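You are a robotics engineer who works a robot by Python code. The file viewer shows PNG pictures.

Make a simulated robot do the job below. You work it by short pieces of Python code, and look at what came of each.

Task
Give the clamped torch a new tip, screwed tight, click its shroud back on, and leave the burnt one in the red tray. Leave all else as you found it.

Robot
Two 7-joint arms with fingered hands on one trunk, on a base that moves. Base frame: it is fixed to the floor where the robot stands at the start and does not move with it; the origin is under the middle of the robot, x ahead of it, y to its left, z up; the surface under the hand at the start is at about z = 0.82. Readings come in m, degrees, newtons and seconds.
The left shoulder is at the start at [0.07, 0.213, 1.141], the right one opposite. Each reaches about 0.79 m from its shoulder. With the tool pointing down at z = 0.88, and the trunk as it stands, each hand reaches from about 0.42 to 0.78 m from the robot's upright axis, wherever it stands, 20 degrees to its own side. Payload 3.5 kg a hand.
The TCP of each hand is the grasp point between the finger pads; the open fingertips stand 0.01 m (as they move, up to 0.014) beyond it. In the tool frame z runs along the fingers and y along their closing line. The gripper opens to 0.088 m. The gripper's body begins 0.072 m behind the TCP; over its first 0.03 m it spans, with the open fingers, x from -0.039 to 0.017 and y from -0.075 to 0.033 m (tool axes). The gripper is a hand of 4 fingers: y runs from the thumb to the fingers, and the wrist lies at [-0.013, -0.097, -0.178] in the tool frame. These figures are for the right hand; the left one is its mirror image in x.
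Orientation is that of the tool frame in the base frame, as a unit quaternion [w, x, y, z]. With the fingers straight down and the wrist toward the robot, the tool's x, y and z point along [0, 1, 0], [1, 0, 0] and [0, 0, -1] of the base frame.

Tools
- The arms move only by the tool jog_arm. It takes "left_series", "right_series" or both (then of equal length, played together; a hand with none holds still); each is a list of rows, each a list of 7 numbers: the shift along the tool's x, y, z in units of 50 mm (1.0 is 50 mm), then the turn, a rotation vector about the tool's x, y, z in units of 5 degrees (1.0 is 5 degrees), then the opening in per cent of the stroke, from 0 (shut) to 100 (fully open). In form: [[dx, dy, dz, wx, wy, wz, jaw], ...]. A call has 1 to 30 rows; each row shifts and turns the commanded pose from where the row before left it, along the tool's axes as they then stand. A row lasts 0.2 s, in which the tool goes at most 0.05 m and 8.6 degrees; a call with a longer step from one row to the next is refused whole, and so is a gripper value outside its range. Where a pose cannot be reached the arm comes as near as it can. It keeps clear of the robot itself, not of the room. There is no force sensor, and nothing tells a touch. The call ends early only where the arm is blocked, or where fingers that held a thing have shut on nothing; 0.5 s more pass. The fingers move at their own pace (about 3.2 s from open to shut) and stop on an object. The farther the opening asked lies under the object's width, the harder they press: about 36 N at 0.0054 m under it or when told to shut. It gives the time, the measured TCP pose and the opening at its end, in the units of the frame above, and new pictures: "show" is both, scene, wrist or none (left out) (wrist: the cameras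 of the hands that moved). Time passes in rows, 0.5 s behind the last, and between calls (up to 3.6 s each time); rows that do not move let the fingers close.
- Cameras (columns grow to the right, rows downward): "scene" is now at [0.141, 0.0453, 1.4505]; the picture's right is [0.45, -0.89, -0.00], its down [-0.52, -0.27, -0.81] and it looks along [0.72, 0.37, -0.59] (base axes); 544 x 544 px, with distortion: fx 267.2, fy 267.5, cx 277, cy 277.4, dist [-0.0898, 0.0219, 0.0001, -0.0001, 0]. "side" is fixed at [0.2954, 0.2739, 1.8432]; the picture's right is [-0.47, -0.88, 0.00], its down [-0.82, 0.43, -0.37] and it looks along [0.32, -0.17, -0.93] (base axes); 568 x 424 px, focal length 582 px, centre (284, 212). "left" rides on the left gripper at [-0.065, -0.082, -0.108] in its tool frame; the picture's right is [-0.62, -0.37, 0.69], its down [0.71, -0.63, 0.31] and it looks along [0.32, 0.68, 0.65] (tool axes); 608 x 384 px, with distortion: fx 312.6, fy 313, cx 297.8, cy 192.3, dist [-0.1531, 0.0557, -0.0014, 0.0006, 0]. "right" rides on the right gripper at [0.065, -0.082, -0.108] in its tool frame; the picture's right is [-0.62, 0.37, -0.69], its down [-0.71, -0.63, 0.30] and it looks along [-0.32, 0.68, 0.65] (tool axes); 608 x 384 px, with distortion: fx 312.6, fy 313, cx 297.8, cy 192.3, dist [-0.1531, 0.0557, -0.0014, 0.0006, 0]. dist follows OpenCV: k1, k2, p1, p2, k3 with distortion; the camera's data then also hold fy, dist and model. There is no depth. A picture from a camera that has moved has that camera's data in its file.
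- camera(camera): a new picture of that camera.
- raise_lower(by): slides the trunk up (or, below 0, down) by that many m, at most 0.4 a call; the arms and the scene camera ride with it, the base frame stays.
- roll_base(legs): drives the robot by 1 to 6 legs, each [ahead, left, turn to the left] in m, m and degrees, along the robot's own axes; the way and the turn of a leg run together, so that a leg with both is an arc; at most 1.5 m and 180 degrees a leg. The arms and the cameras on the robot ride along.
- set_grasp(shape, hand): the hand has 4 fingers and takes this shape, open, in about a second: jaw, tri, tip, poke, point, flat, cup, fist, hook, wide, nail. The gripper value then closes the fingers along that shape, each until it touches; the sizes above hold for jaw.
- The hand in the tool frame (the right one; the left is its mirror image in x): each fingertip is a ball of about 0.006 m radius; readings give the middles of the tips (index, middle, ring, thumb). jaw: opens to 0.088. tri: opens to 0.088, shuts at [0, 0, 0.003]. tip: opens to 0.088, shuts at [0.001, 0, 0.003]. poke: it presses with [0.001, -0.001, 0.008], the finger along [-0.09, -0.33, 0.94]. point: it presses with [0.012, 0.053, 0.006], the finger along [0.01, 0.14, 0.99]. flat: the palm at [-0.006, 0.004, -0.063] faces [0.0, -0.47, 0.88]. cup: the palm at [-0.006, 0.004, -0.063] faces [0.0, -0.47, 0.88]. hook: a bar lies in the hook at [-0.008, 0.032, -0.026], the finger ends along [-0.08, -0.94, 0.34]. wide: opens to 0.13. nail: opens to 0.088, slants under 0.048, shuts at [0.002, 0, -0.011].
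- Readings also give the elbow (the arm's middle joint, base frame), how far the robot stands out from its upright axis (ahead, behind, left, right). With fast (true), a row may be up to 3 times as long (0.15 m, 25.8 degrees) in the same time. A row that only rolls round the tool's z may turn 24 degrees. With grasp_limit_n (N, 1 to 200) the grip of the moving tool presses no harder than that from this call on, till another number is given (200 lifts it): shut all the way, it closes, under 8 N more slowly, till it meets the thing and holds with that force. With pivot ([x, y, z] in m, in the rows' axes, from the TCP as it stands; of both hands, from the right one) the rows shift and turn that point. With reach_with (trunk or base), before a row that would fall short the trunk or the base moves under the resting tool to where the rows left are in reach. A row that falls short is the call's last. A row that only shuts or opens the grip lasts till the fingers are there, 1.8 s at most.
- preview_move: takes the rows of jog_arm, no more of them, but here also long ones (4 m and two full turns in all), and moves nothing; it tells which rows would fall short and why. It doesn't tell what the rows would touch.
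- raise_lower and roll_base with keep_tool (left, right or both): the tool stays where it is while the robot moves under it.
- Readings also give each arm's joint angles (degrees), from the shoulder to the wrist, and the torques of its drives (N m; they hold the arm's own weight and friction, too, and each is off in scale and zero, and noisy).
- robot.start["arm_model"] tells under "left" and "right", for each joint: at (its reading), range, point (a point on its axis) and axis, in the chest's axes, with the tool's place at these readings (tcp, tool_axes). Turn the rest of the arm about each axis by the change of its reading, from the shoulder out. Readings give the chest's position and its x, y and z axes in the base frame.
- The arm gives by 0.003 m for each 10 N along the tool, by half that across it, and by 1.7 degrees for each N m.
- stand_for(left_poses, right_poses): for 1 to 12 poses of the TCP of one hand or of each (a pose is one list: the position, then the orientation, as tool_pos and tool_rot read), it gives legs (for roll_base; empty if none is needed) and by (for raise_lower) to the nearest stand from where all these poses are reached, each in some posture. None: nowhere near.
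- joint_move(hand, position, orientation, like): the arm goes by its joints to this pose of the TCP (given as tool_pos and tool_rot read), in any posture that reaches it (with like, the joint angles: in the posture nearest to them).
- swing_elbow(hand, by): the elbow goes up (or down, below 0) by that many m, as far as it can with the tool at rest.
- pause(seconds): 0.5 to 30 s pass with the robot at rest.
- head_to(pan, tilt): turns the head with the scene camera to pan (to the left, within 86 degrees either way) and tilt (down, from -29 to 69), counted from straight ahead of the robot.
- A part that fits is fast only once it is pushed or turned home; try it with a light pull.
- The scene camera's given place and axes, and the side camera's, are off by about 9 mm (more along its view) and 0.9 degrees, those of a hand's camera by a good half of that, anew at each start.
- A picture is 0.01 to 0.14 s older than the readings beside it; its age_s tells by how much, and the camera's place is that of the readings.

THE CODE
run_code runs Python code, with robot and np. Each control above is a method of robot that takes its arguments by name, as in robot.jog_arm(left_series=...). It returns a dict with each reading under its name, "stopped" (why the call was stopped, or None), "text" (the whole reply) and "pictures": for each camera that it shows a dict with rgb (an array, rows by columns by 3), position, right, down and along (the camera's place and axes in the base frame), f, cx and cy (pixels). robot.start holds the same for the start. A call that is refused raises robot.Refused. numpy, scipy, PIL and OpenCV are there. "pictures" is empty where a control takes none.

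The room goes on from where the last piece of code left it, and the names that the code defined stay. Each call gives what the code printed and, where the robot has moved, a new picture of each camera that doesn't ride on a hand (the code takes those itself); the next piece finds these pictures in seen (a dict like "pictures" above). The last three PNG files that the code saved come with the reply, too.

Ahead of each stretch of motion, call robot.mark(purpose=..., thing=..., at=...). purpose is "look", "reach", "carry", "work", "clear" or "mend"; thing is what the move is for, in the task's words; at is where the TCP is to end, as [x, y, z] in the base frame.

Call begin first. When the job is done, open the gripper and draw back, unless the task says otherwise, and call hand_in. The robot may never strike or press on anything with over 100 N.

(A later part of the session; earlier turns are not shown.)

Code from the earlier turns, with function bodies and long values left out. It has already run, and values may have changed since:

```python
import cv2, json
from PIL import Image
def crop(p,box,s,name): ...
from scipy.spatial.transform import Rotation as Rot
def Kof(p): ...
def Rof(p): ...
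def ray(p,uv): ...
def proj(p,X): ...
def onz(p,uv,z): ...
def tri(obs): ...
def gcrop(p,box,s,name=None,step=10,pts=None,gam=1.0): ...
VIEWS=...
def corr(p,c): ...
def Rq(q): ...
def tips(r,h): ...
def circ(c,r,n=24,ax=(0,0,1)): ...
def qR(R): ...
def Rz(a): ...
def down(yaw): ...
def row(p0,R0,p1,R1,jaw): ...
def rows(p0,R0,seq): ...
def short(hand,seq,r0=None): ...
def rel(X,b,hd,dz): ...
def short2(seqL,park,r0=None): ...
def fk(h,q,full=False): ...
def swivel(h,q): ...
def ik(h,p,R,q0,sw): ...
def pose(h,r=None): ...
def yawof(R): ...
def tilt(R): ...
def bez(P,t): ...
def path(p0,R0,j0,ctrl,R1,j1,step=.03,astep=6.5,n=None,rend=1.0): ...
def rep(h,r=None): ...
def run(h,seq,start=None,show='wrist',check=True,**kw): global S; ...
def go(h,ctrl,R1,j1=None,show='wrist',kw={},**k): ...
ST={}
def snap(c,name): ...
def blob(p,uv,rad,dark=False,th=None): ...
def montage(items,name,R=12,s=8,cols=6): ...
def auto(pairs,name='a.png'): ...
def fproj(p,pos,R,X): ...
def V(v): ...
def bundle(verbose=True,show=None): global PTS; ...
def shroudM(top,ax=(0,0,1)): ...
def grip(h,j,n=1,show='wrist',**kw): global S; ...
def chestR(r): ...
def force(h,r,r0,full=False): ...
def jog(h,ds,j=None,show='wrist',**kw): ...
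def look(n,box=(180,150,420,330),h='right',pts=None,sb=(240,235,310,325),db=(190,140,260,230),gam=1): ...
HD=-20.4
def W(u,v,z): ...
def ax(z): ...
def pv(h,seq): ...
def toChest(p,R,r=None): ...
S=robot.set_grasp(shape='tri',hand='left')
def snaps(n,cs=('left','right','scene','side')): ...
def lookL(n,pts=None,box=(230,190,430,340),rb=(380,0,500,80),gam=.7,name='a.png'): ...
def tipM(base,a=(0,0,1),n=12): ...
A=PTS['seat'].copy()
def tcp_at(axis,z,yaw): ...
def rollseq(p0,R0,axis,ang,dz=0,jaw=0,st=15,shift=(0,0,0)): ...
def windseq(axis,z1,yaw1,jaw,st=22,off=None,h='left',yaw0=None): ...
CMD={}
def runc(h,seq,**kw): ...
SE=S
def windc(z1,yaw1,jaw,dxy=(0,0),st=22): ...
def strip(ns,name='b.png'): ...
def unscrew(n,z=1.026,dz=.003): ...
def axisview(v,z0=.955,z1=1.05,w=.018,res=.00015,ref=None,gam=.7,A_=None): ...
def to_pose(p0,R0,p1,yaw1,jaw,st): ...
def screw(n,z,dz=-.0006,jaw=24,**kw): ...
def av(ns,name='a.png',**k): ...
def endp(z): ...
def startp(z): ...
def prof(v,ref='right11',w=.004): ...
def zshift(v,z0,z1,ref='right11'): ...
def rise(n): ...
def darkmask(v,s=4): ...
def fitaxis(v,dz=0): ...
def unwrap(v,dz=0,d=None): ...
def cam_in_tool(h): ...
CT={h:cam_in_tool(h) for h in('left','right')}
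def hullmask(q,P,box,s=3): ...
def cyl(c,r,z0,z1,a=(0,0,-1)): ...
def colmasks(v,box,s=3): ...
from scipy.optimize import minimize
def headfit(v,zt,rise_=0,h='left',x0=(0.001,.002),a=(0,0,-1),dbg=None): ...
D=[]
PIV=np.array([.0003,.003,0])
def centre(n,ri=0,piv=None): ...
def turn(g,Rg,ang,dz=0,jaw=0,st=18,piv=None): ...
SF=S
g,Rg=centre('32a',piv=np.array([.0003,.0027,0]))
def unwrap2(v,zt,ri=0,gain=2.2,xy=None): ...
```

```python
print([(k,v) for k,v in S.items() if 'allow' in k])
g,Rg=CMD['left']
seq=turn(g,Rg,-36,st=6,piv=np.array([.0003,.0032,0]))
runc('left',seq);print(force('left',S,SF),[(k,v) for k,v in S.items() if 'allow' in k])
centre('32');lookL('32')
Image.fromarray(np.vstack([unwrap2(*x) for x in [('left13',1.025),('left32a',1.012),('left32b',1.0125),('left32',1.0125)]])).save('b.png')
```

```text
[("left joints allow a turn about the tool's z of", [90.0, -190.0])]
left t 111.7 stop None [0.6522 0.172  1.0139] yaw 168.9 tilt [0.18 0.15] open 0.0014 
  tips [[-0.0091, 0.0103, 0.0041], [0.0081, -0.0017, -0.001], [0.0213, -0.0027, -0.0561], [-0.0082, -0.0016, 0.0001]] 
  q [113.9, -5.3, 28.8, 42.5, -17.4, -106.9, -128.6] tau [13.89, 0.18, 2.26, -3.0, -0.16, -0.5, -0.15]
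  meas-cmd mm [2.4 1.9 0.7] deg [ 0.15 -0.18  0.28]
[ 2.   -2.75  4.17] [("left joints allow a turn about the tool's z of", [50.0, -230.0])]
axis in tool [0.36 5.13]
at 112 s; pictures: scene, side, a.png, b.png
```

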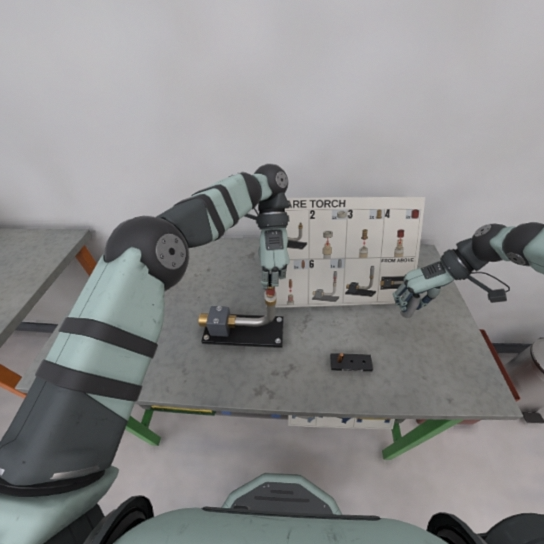

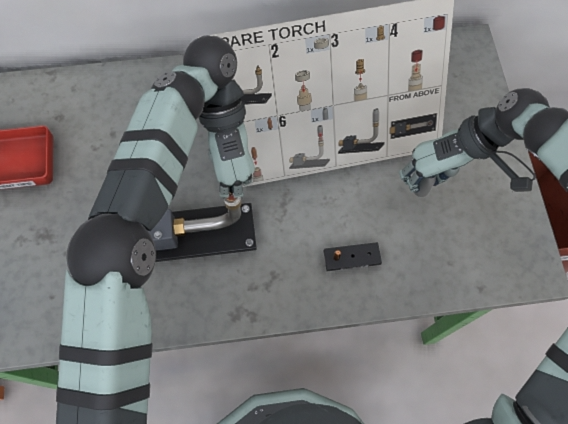

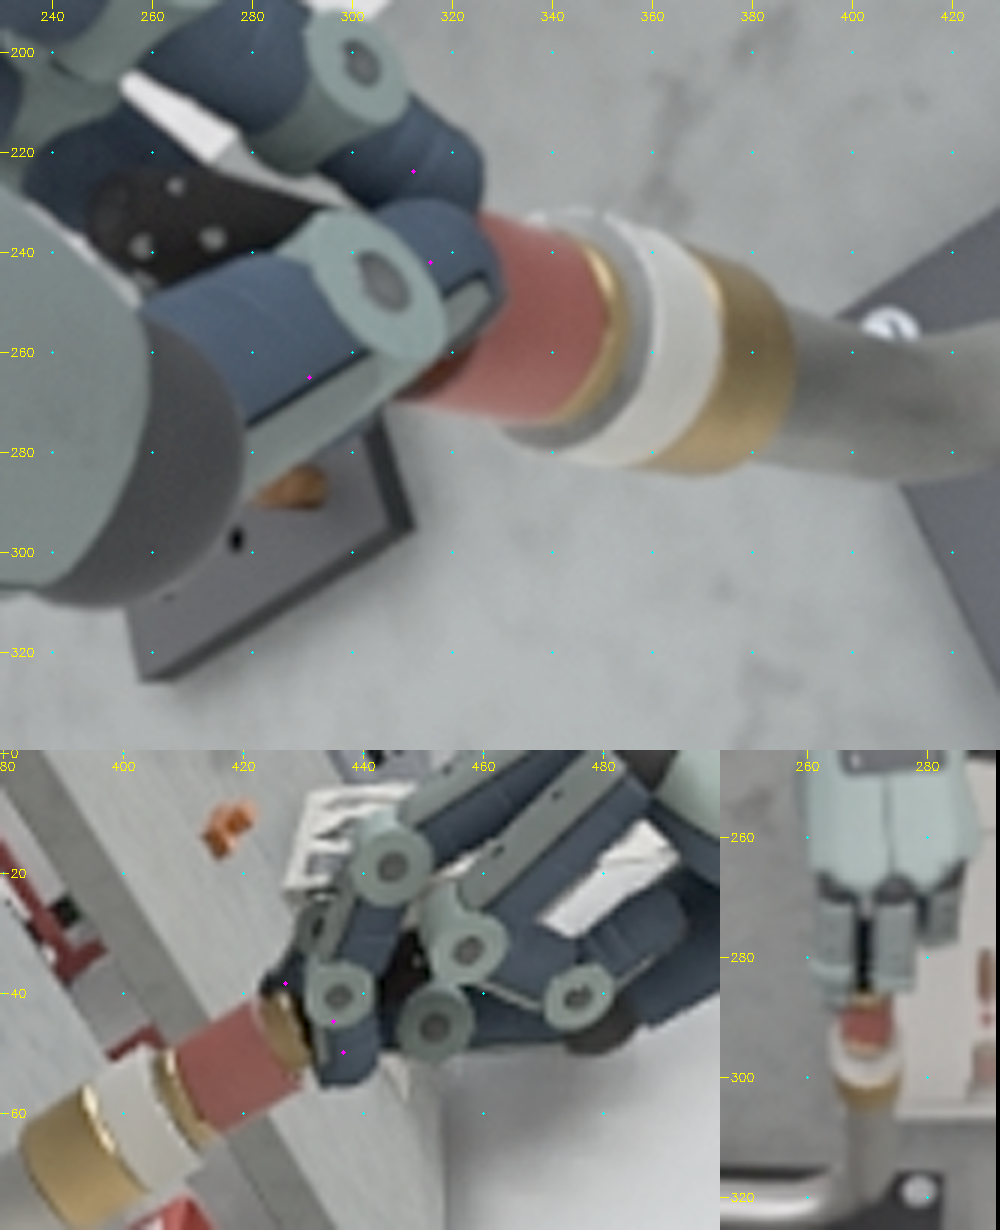

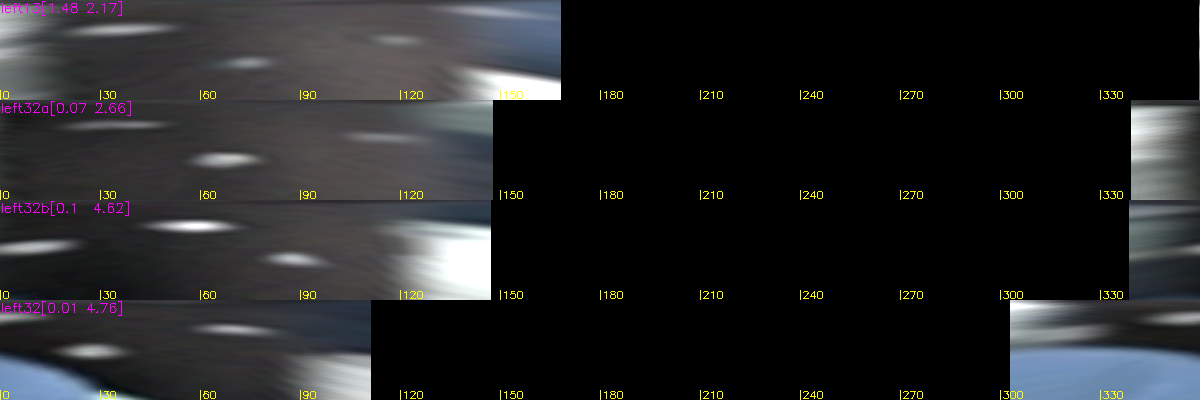

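```python
def yawc():
    y=yawof(CMD['left'][1]);return y-360*(y>90)
AC=A+[-.001,-.0007,0]
def gp(z,yaw,piv=None): return np.array([AC[0],AC[1],z])-down(yaw)@(PIV if piv is None else piv)
def wind(z,yaw,jaw=26,**kw):
    g,Rg=CMD['left'];ang=yaw-yawc();e=rollseq(g,Rg,AC,ang)[-1][0]
    runc('left',[(g,Rg,jaw)]+rollseq(g,Rg,AC,ang,jaw=jaw,st=22,shift=gp(z,yaw)-e),**kw)
def zt(): return .5*(S['left_tool_pos'][2]+CMD['left'][0][2]-.0006)
UW=[]
def ang(n,ri=0,k=5,name='b.png'):
    UW.append(unwrap2('left'+n,zt(),ri));Image.fromarray(np.vstack(UW[-k:])).save(name)
wind(1.0128,HD+20,30);SF=S
g,Rg=centre('33a');ang('33a')
runc('left',[(g,Rg,30),(g,Rg,0)],grasp_limit_n=15);print(force('left',S,SF))
centre('33b');lookL('33b');ang('33b');av(['11','33a','33b'],'c.png',w=.025);print(rise('33a'))
```

```text
left t 115.8 stop None [0.6437 0.1747 1.0121] yaw -0.6 tilt [ 0.24 -0.41] open 0.0262 
  tips [[-0.0067, 0.0194, 0.0029], [0.0083, 0.0205, 0.0029], [0.0206, -0.0067, -0.0458], [-0.0003, -0.0207, 0.002]] 
  q [139.3, -0.5, 52.4, 103.9, 61.8, -7.1, 26.5] tau [10.89, 2.95, 3.0, -3.86, 0.53, 0.39, -0.08]
  meas-cmd mm [ 0.   3.  -0.7] deg [-0.41 -0.24 -0.17]
axis in tool [-0.85  3.45]
left t 117.5 stop None [0.6431 0.1713 1.0125] yaw -0.6 tilt [ 0.16 -0.  ] open 0.0088 
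  tips [[-0.0083, 0.011, 0.0034], [0.0067, 0.0136, 0.0037], [0.0216, -0.0061, -0.0504], [-0.0006, -0.0084, 0.0023]] 
  q [139.3, -1.0, 52.4, 103.5, 61.9, -7.3, 26.4] tau [10.99, 2.44, 3.47, -2.96, 0.17, -0.11, -0.05]
  meas-cmd mm [-1.   0.7 -0.3] deg [-0.   -0.16 -0.25]
[ 3.1  -0.11  0.05]
axis in tool [1.28 2.61]
(np.float64(-0.9), np.float64(-0.8), np.float64(0.1))
at 118 s; pictures: scene, side, a.png, b.png, c.png
```

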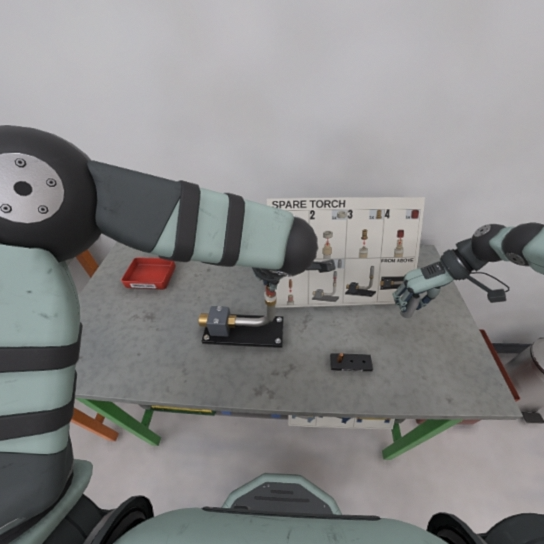

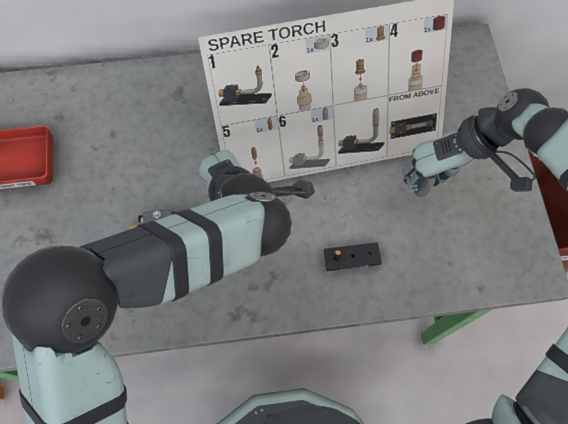

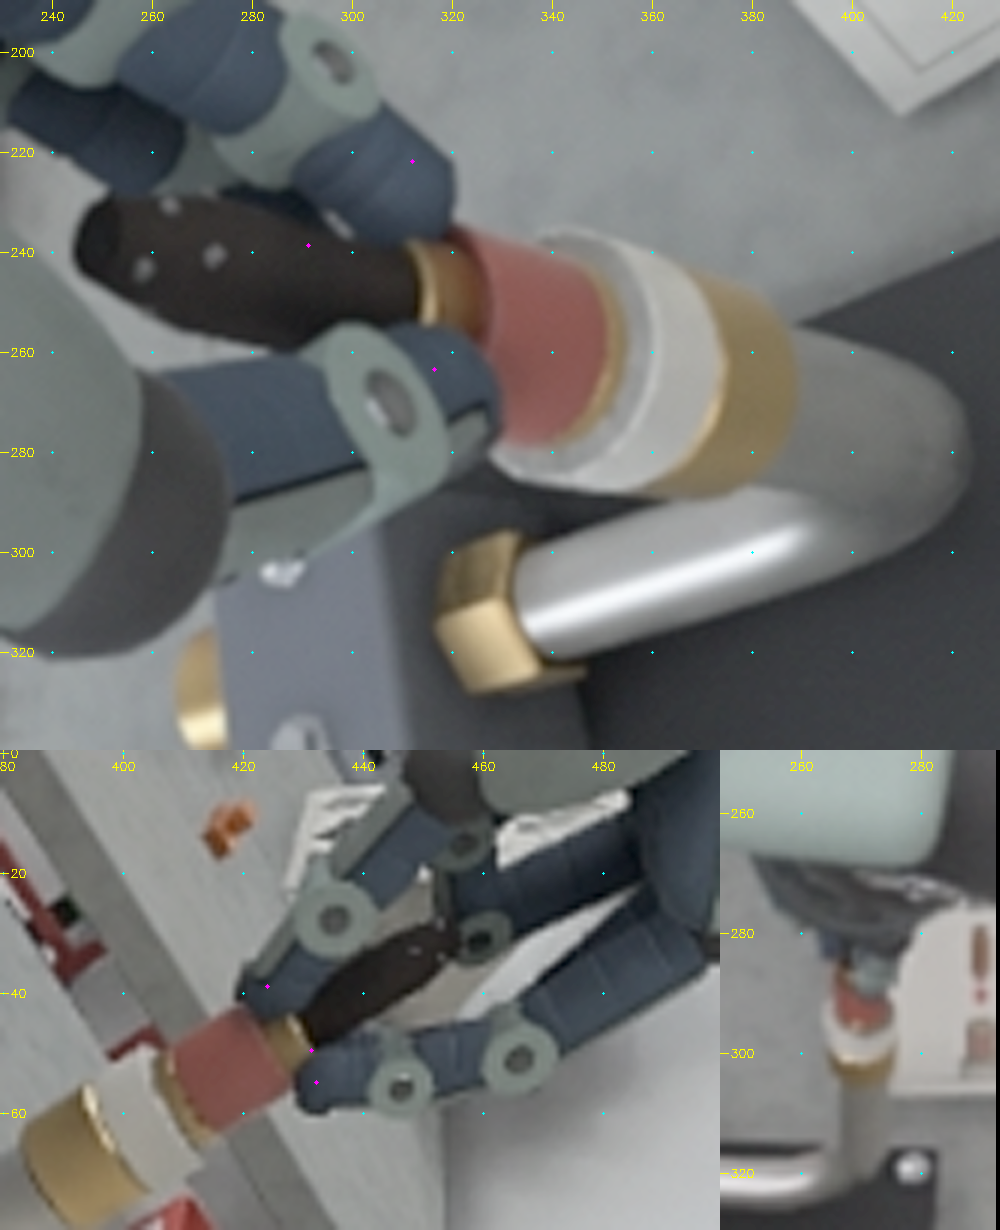

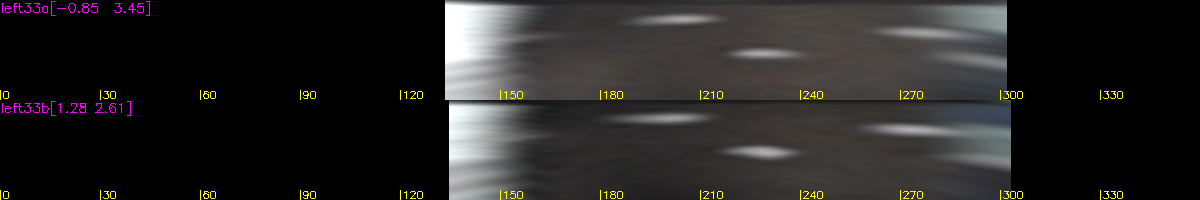

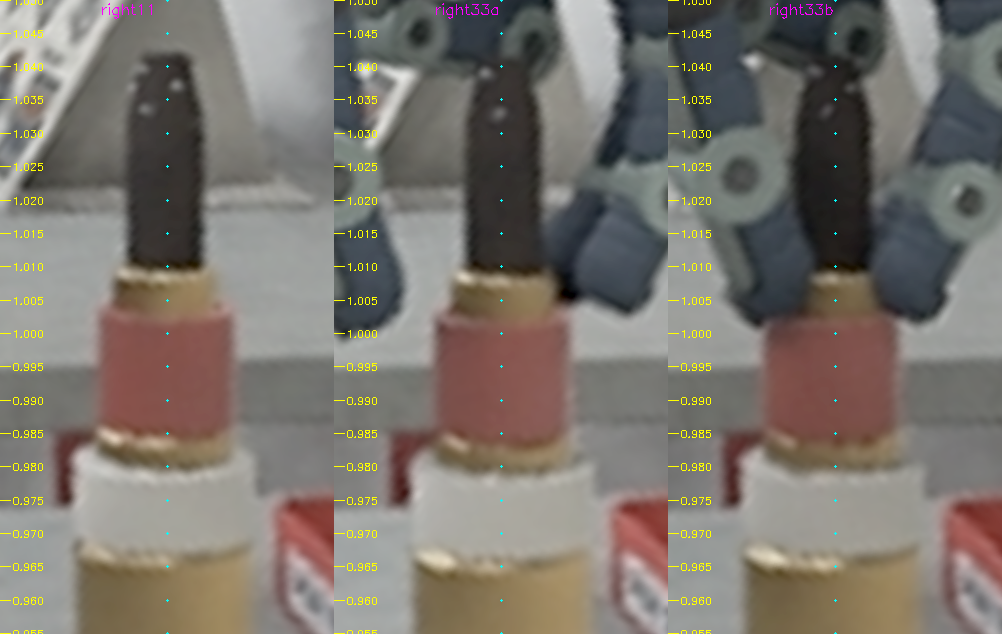

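```python
g,Rg=CMD['left']
runc('left',turn(g,Rg,-70,st=10,dz=-.0002,piv=np.array([.0008,.0028,0])))
centre('33c');lookL('33c');ang('33c');print(rise('33c'))
```

```text
left t 119.5 stop None [0.6449 0.1758 1.0118] yaw -70.8 tilt [ 0.4  -0.28] open 0.0086 
  tips [[-0.0083, 0.0096, 0.0024], [0.0067, 0.0136, 0.0037], [0.0208, -0.0038, -0.0547], [-0.0003, -0.0074, 0.0018]] 
  q [136.1, 24.6, 45.1, 106.9, 22.8, -12.2, -51.3] tau [10.75, -0.64, 4.3, -2.25, -0.35, -0.31, -0.04]
  meas-cmd mm [-0.3  2.1 -0.8] deg [-0.28 -0.4  -0.37]
axis in tool [1.45 2.52]
(np.float64(-0.5), np.float64(-0.3), np.float64(4.9))
at 119 s; pictures: scene, side, a.png, b.png
```

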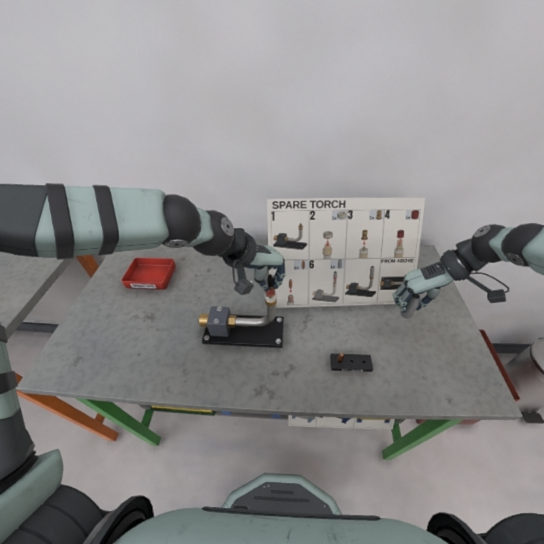

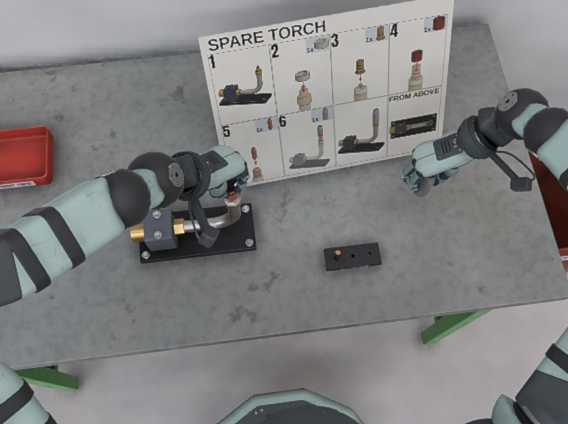

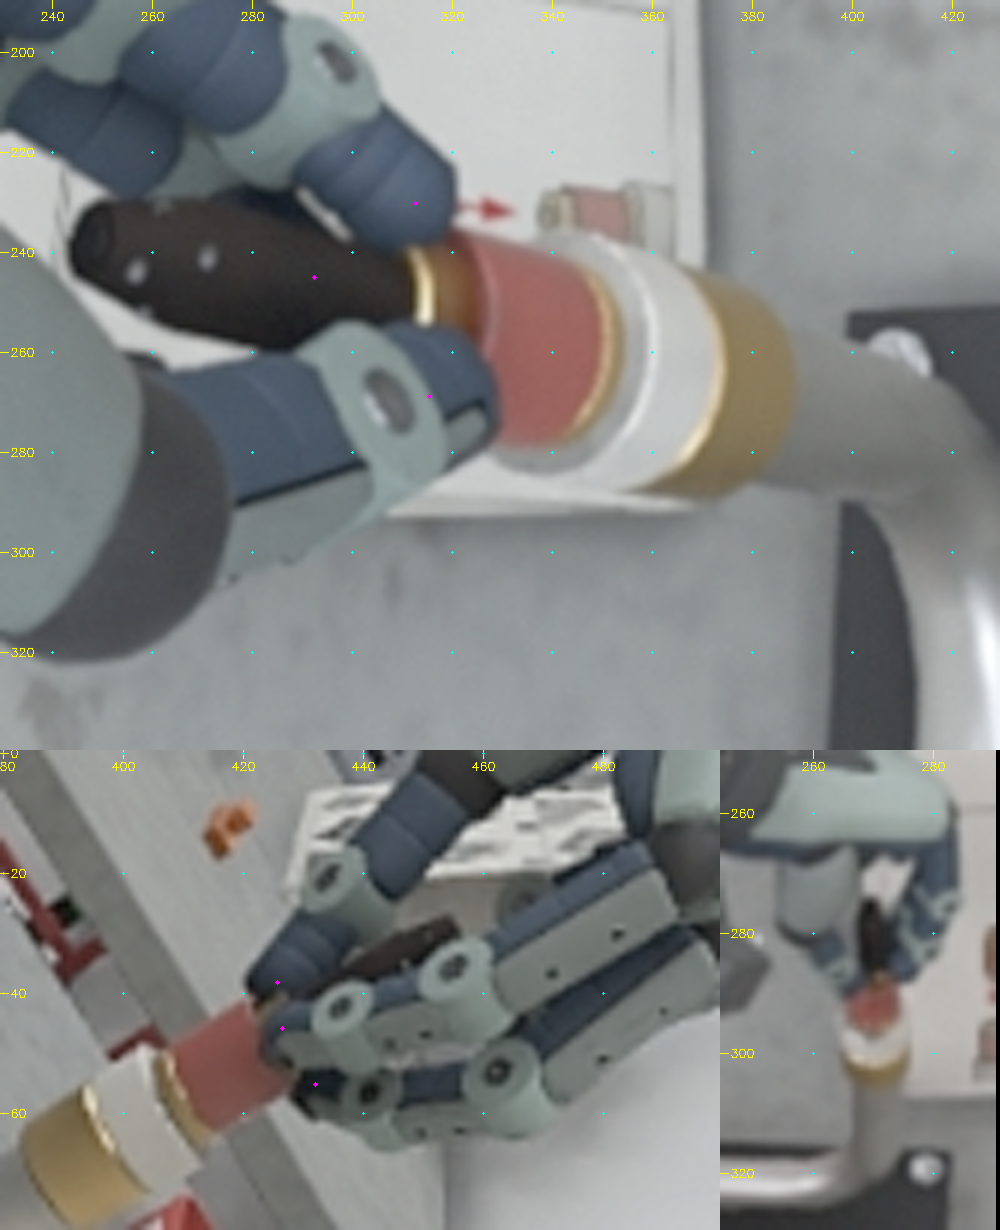

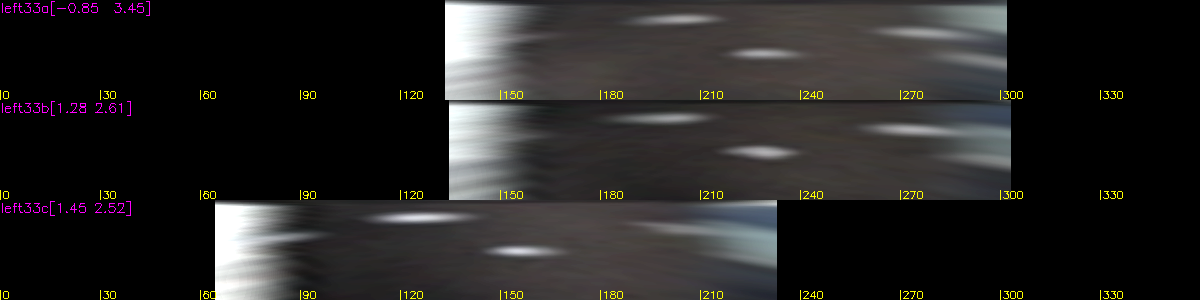

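```python
g,Rg=CMD['left']
runc('left',turn(g,Rg,-90,st=10,dz=-.0003,piv=np.array([.0008,.0028,0])))
centre('33');lookL('33');ang('33');print(rise('33'));av(['11','33a','33c','33'],'c.png',w=.025)
```

```text
left t 121.8 stop None [0.6452 0.1773 1.0128] yaw -160.6 tilt [-0.23 -0.12] open 0.0072 
  tips [[-0.0076, 0.005, 0.0024], [0.0087, 0.0131, 0.0037], [0.0208, -0.0038, -0.0547], [-0.0072, -0.0007, -0.0001]] 
  q [120.7, 5.4, 33.2, 61.2, -7.8, -85.8, -112.9] tau [15.01, 0.41, 3.32, -5.54, -0.5, 0.95, -0.26]
  meas-cmd mm [-4.1  4.2  0.5] deg [-0.12  0.23 -0.22]
axis in tool [4.35 0.55]
(np.float64(-0.9), np.float64(0.1), np.float64(-0.1))
at 122 s; pictures: scene, side, a.png, b.png, c.png
```

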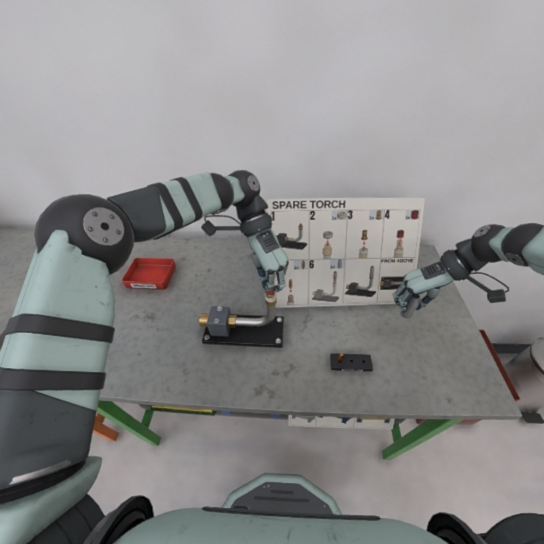

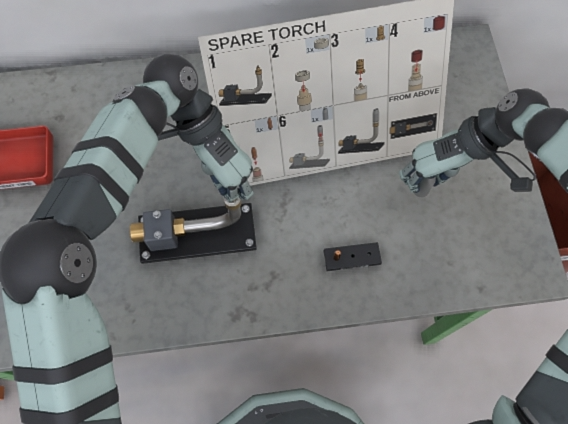

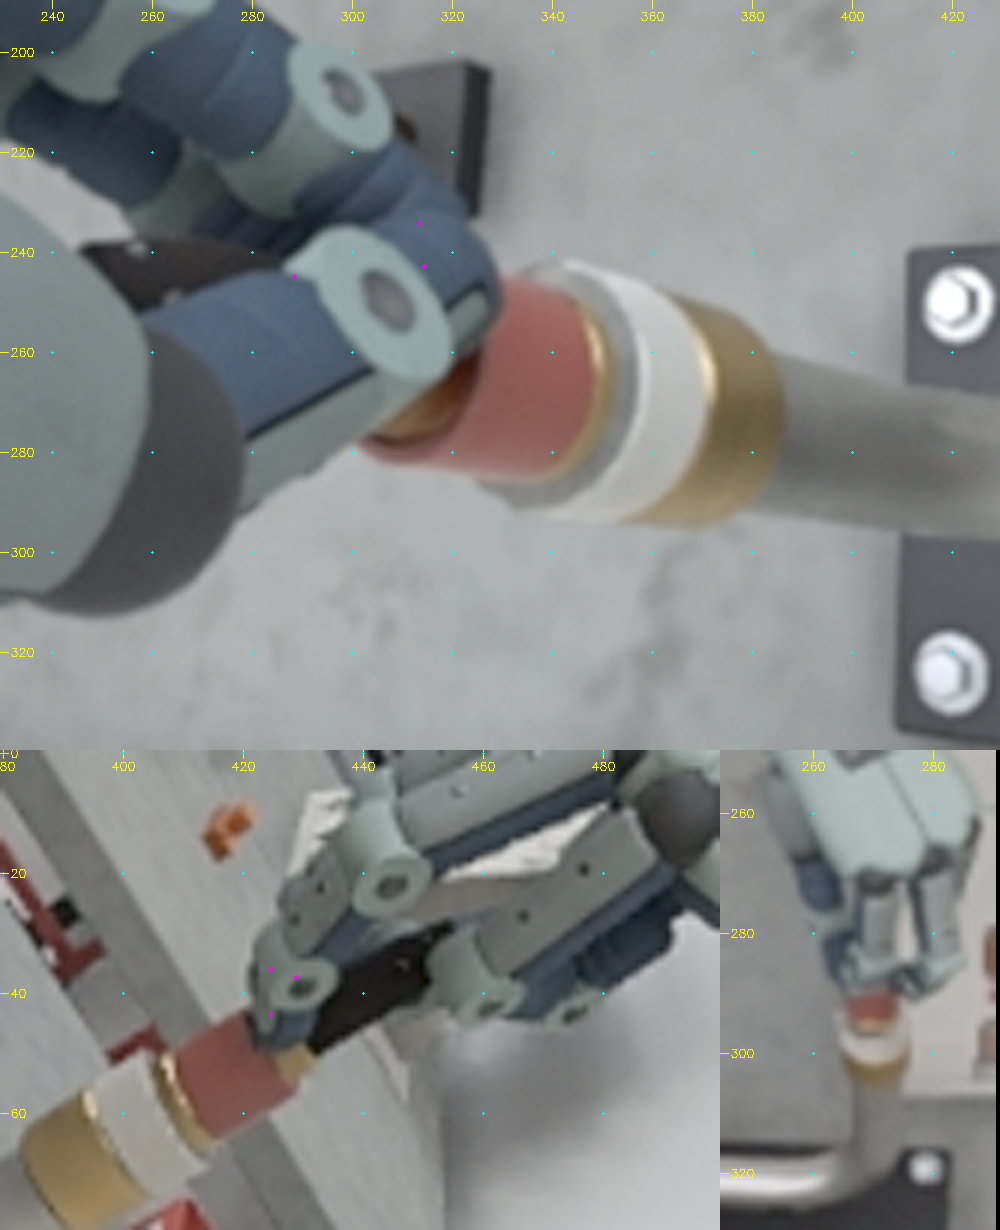

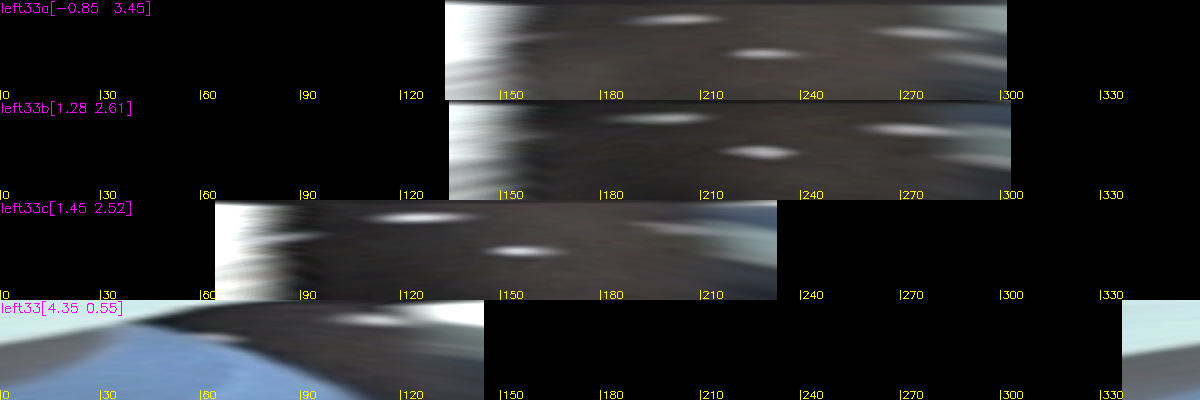

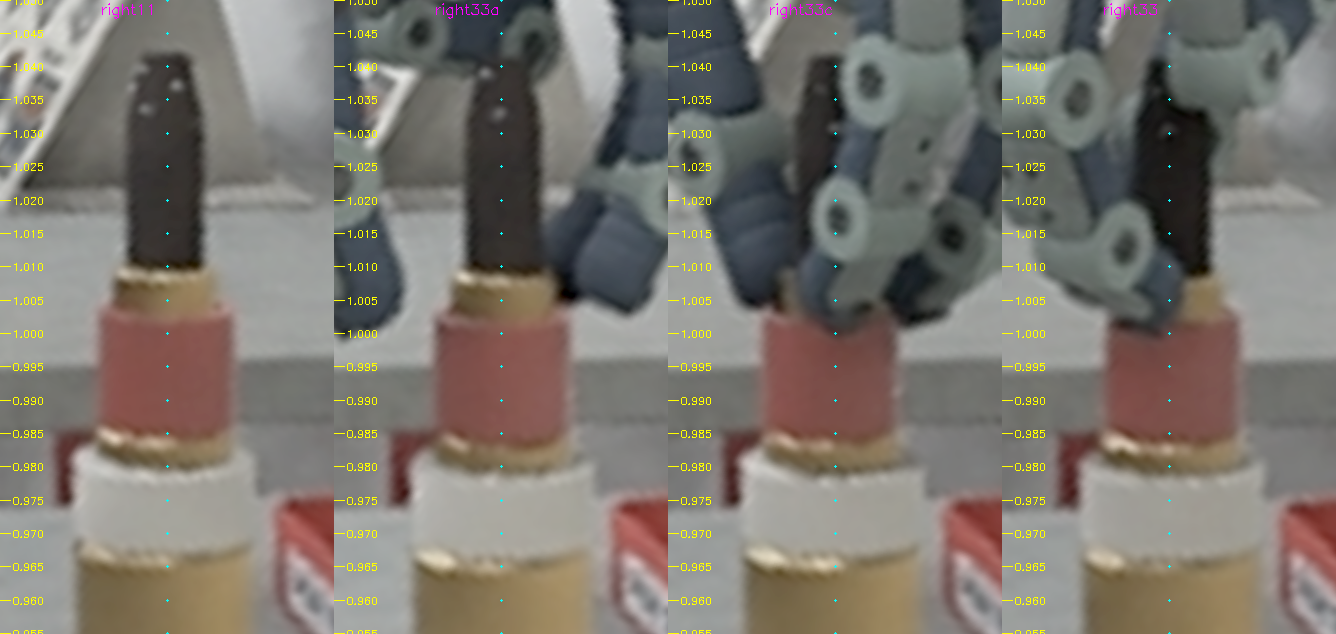

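```python
g,Rg=CMD['left'];g2=g+Rg@[-.004,0,0]
runc('left',[(g2,Rg,8),(g2,Rg,30),(gp(1.019,yawc())*.5+.5*np.r_[g2[:2],1.019],Rg,30),(gp(1.0255,yawc()),Rg,28)]);SF=S
g,Rg=centre('34a');lookL('34a');ang('34a');print(rise('34a'))
```

```text
left t 123.7 stop None [0.6489 0.1741 1.0251] yaw -160.6 tilt [ 0.12 -0.23] open 0.0246 
  tips [[-0.0077, 0.0184, 0.0041], [0.0071, 0.0184, 0.0024], [0.0209, -0.0063, -0.047], [-0.0001, -0.0191, 0.0024]] 
  q [121.7, 5.7, 34.0, 60.9, -7.7, -86.6, -111.9] tau [15.26, 0.6, 3.36, -4.55, -0.32, -0.22, 0.0]
  meas-cmd mm [-0.5  0.8 -0.4] deg [-0.23 -0.12 -0.22]
axis in tool [2.27 1.9 ]
(np.float64(-0.7), np.float64(0.0), np.float64(-0.3))
at 124 s; pictures: scene, side, a.png, b.png
```

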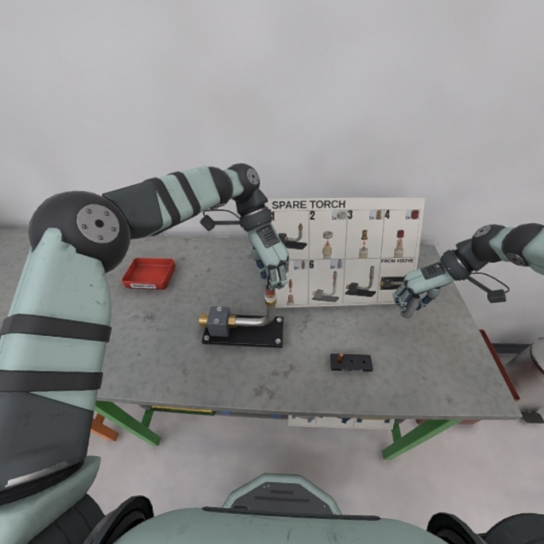

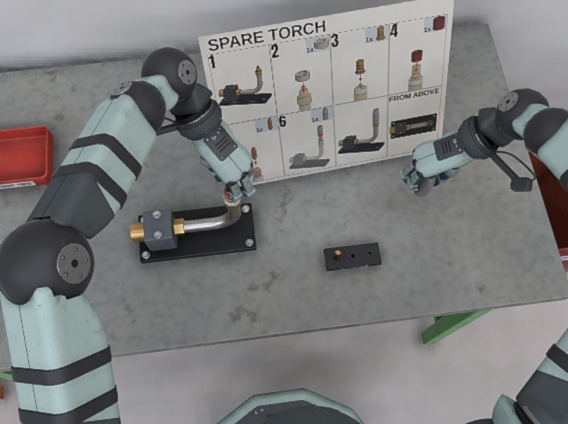

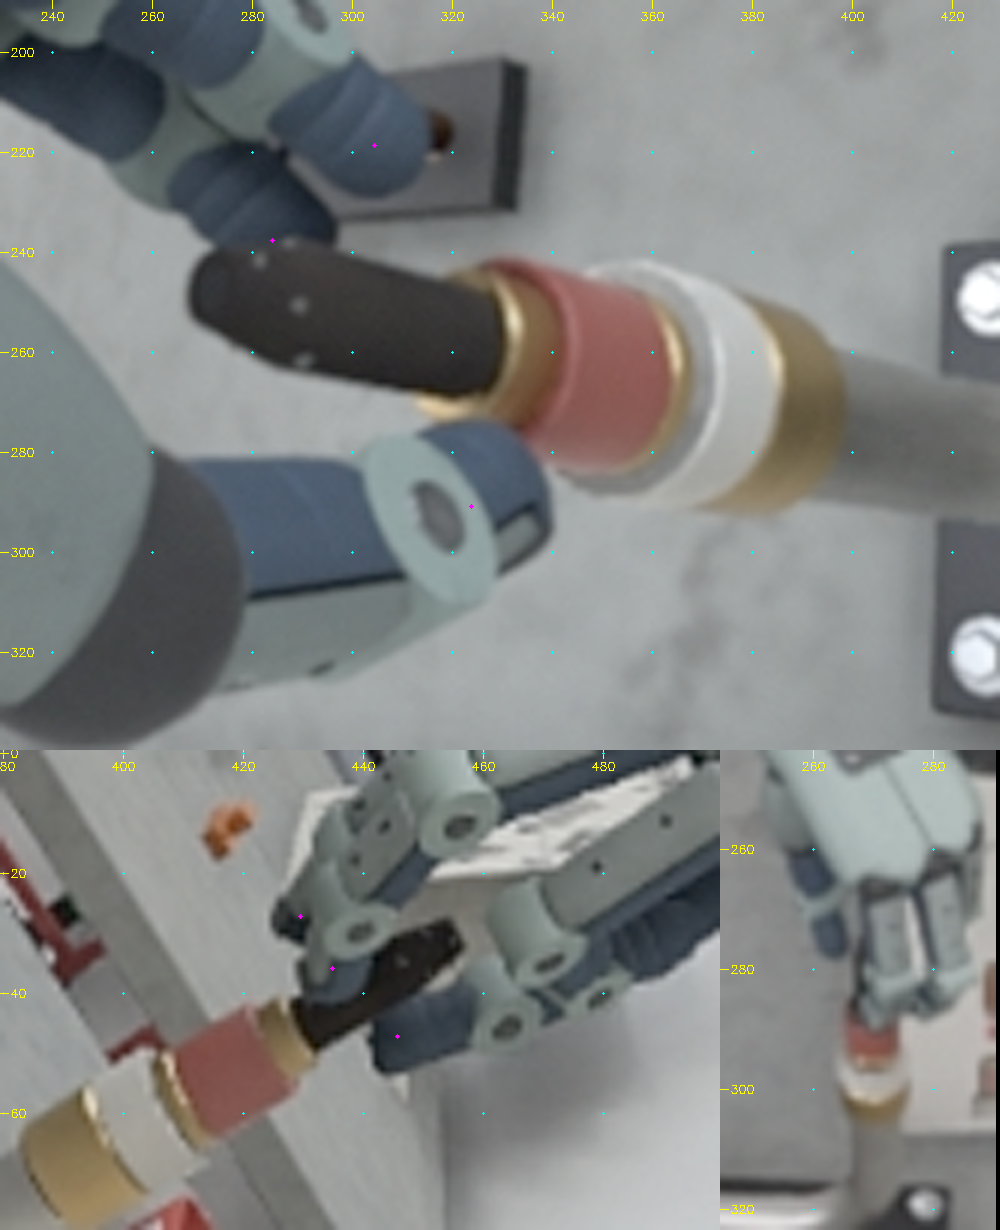

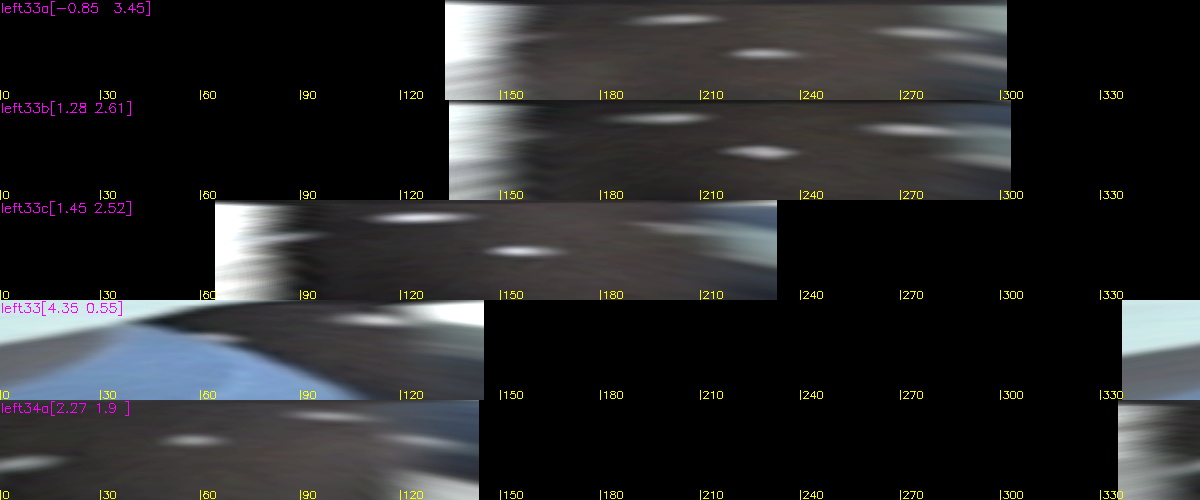

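```python
def snapavg(c,name,k=5):
    ps=[robot.camera(camera=c)['pictures'][c] for _ in range(k)];p=dict(ps[-1]);p['rgb']=np.mean([x['rgb'] for x in ps],0).round().astype(np.uint8);VIEWS[name]=(c,p);ST[name]=S
snapavg('right','right34r');snapavg('left','left34r')
robot.mark(purpose='work',thing='burnt tip',at=list(ax(1.026)))
g0=CMD['left'][0];g=g0+(g-g0)*.8
runc('left',[(g,Rg,28),(g,Rg,0)],grasp_limit_n=15);centre('34b');ang('34b')
s1=turn(g,Rg,30,st=10);s2=turn(*s1[-1][:2],145,dz=.0008,st=18.2)
runc('left',s1+s2);centre('34');ang('34');lookL('34');snapavg('right','right34')
av(['11','34r','34','17'],'c.png',w=.025);print(rise('34r'),rise('34'))
```

```text
left t 125.6 stop None [0.6494 0.1733 1.0255] yaw -160.6 tilt [ 0.12 -0.23] open 0.0034 
  tips [[-0.0081, 0.0086, 0.0042], [0.0084, 0.0081, 0.0043], [0.0205, -0.0065, -0.05], [0.0001, -0.0085, 0.0022]] 
  q [121.2, 5.4, 34.2, 59.8, -7.7, -87.1, -111.9] tau [16.04, 2.47, 2.82, -5.17, -0.24, -0.21, -0.02]
  meas-cmd mm [-1.3  1.2  0. ] deg [-0.23 -0.12 -0.22]
axis in tool [0.16 2.67]
left t 128.4 stop None [0.643  0.1728 1.0257] yaw 14.9 tilt [0.55 0.15] open 0.0022 
  tips [[-0.0058, 0.0099, 0.0042], [0.0089, -0.0014, -0.0001], [0.021, -0.0033, -0.0551], [-0.003, -0.0069, 0.0019]] 
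  q [138.6, -6.8, 53.5, 95.0, 71.4, -16.0, 35.1] tau [12.76, 4.84, 2.09, -5.56, 0.79, 1.21, 0.14]
  meas-cmd mm [-2.2  3.  -0.6] deg [ 0.15 -0.55  0.26]
axis in tool [-0.93  2.21]
(np.float64(-0.7), np.float64(0.0), np.float64(-0.3)) (np.float64(-0.9), np.float64(0.1), np.float64(-0.1))
at 128 s; pictures: scene, side, b.png, a.png, c.png
```

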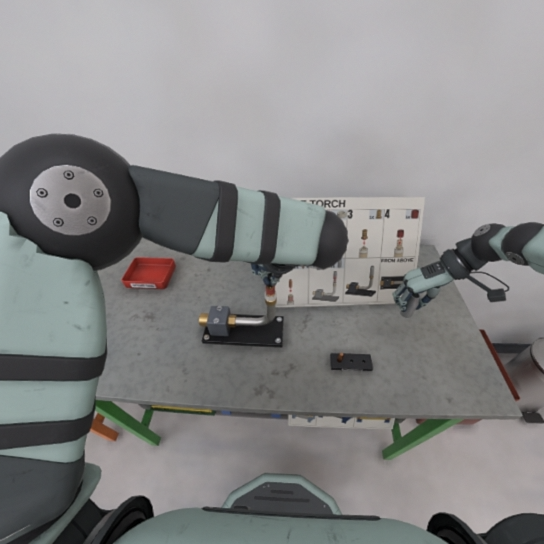

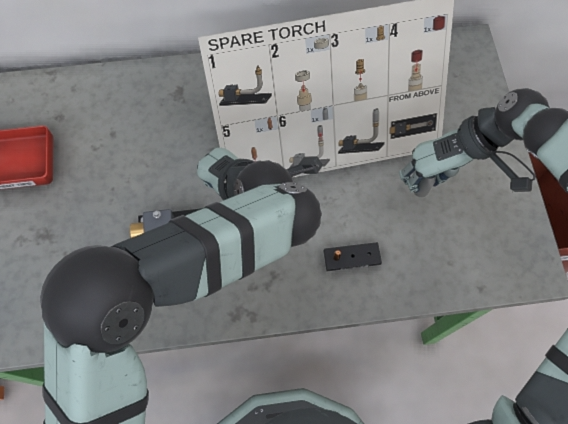

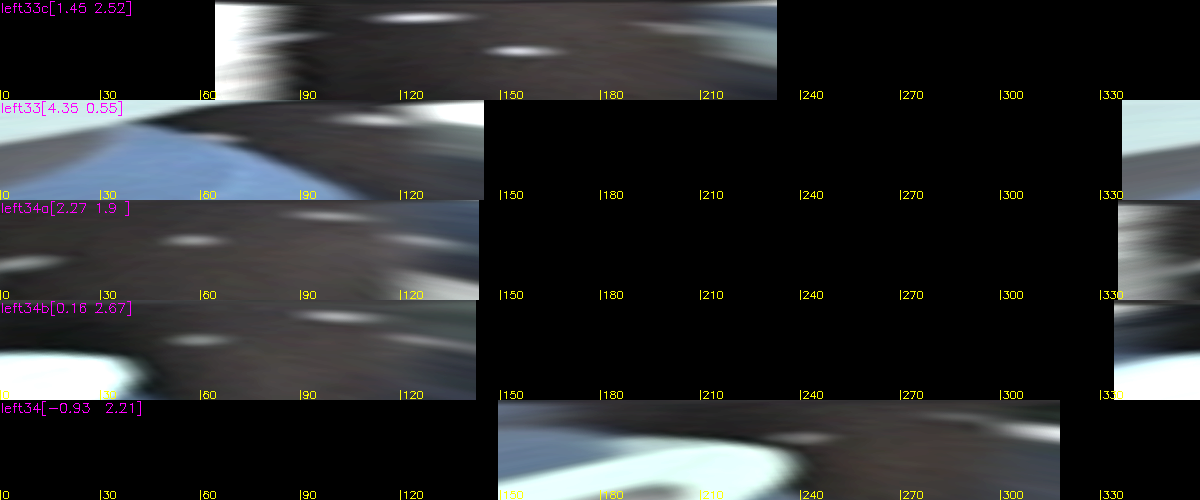

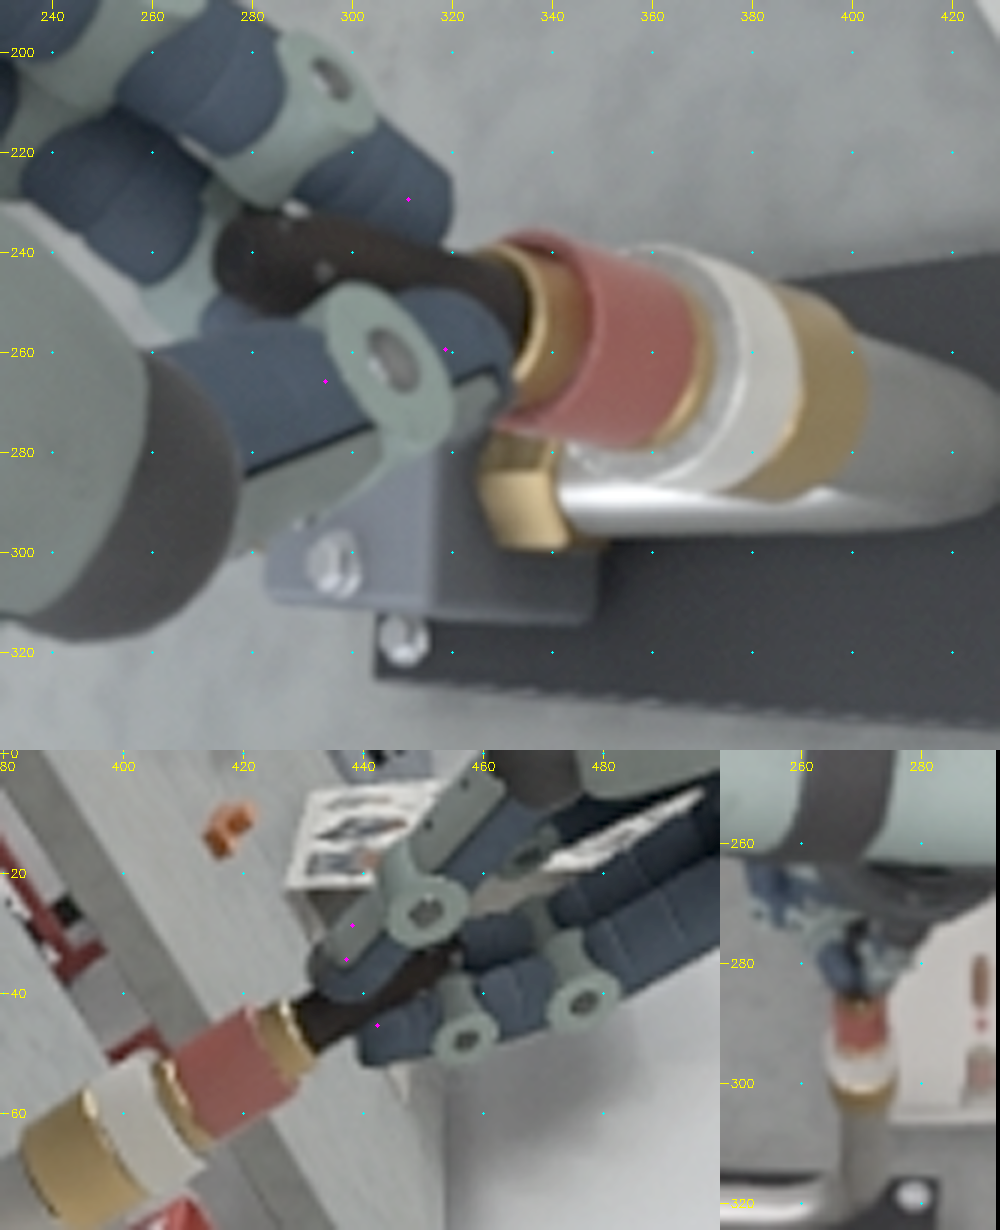

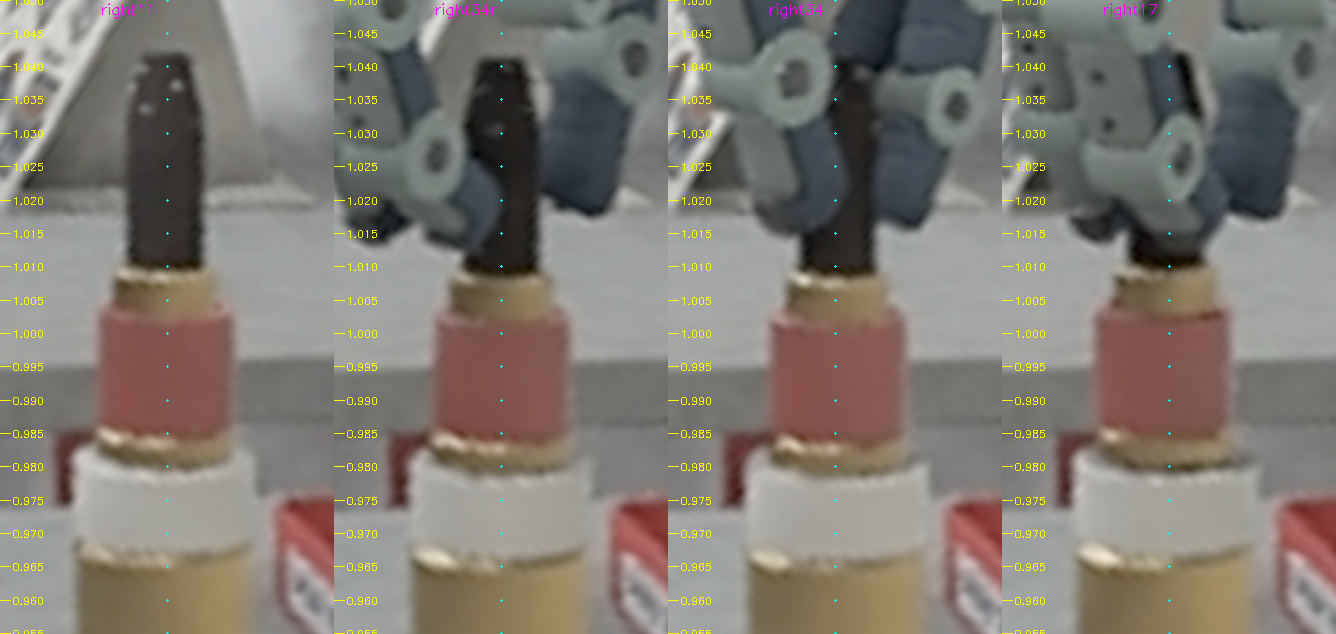

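```python
def unscrew(n,z,dz=.0008,F=11):
    wind(z,HD-140,25);g0=CMD['left'][0];g,Rg=centre(n+'a');ang(n+'a');g=g0+(g-g0)*.75
    snapavg('right','right'+n+'a',3)
    runc('left',[(g,Rg,25),(g,Rg,0)]+turn(g,Rg,175,dz=dz,st=17.5),grasp_limit_n=F)
    print(force('left',S,SE));centre(n);ang(n);lookL(n);snapavg('right','right'+n,3);print(rise(n+'a'),rise(n))
unscrew('35',1.026)
av(['34r','34','35a','35'],'c.png',w=.025)
```

```text
left t 131.8 stop None [0.6503 0.1755 1.0259] yaw -160.6 tilt [ 0.24 -0.45] open 0.0229 
  tips [[-0.0069, 0.017, 0.0024], [0.0083, 0.0164, 0.0032], [0.0203, -0.0057, -0.0466], [0.0, -0.0181, 0.0022]] 
  q [121.7, 5.6, 34.4, 60.5, -5.2, -87.0, -114.3] tau [15.12, 0.55, 2.96, -4.48, -0.4, -0.19, -0.09]
  meas-cmd mm [ 0.9  2.2 -0.1] deg [-0.45 -0.24 -0.22]
axis in tool [2.16 3.59]
left t 135.6 stop None [0.6438 0.1722 1.0263] yaw 14.7 tilt [0.32 0.04] open 0.0046 
  tips [[-0.0077, 0.0084, 0.0041], [0.0075, 0.009, 0.0032], [0.0209, -0.0046, -0.0555], [-0.0001, -0.0063, 0.0023]] 
  q [139.3, -6.9, 52.8, 95.4, 70.2, -16.6, 35.3] tau [12.37, 4.71, 3.25, -3.97, 0.23, 0.18, -0.01]
  meas-cmd mm [-0.1  2.7 -0.5] deg [ 0.04 -0.32  0.1 ]
[ 2.71  1.39 -1.78]
axis in tool [1.23 3.11]
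(np.float64(-0.7), np.float64(0.1), np.float64(-0.1)) (np.float64(0.0), np.float64(-0.1), np.float64(-0.2))
at 136 s; pictures: scene, side, b.png, a.png, c.png
```

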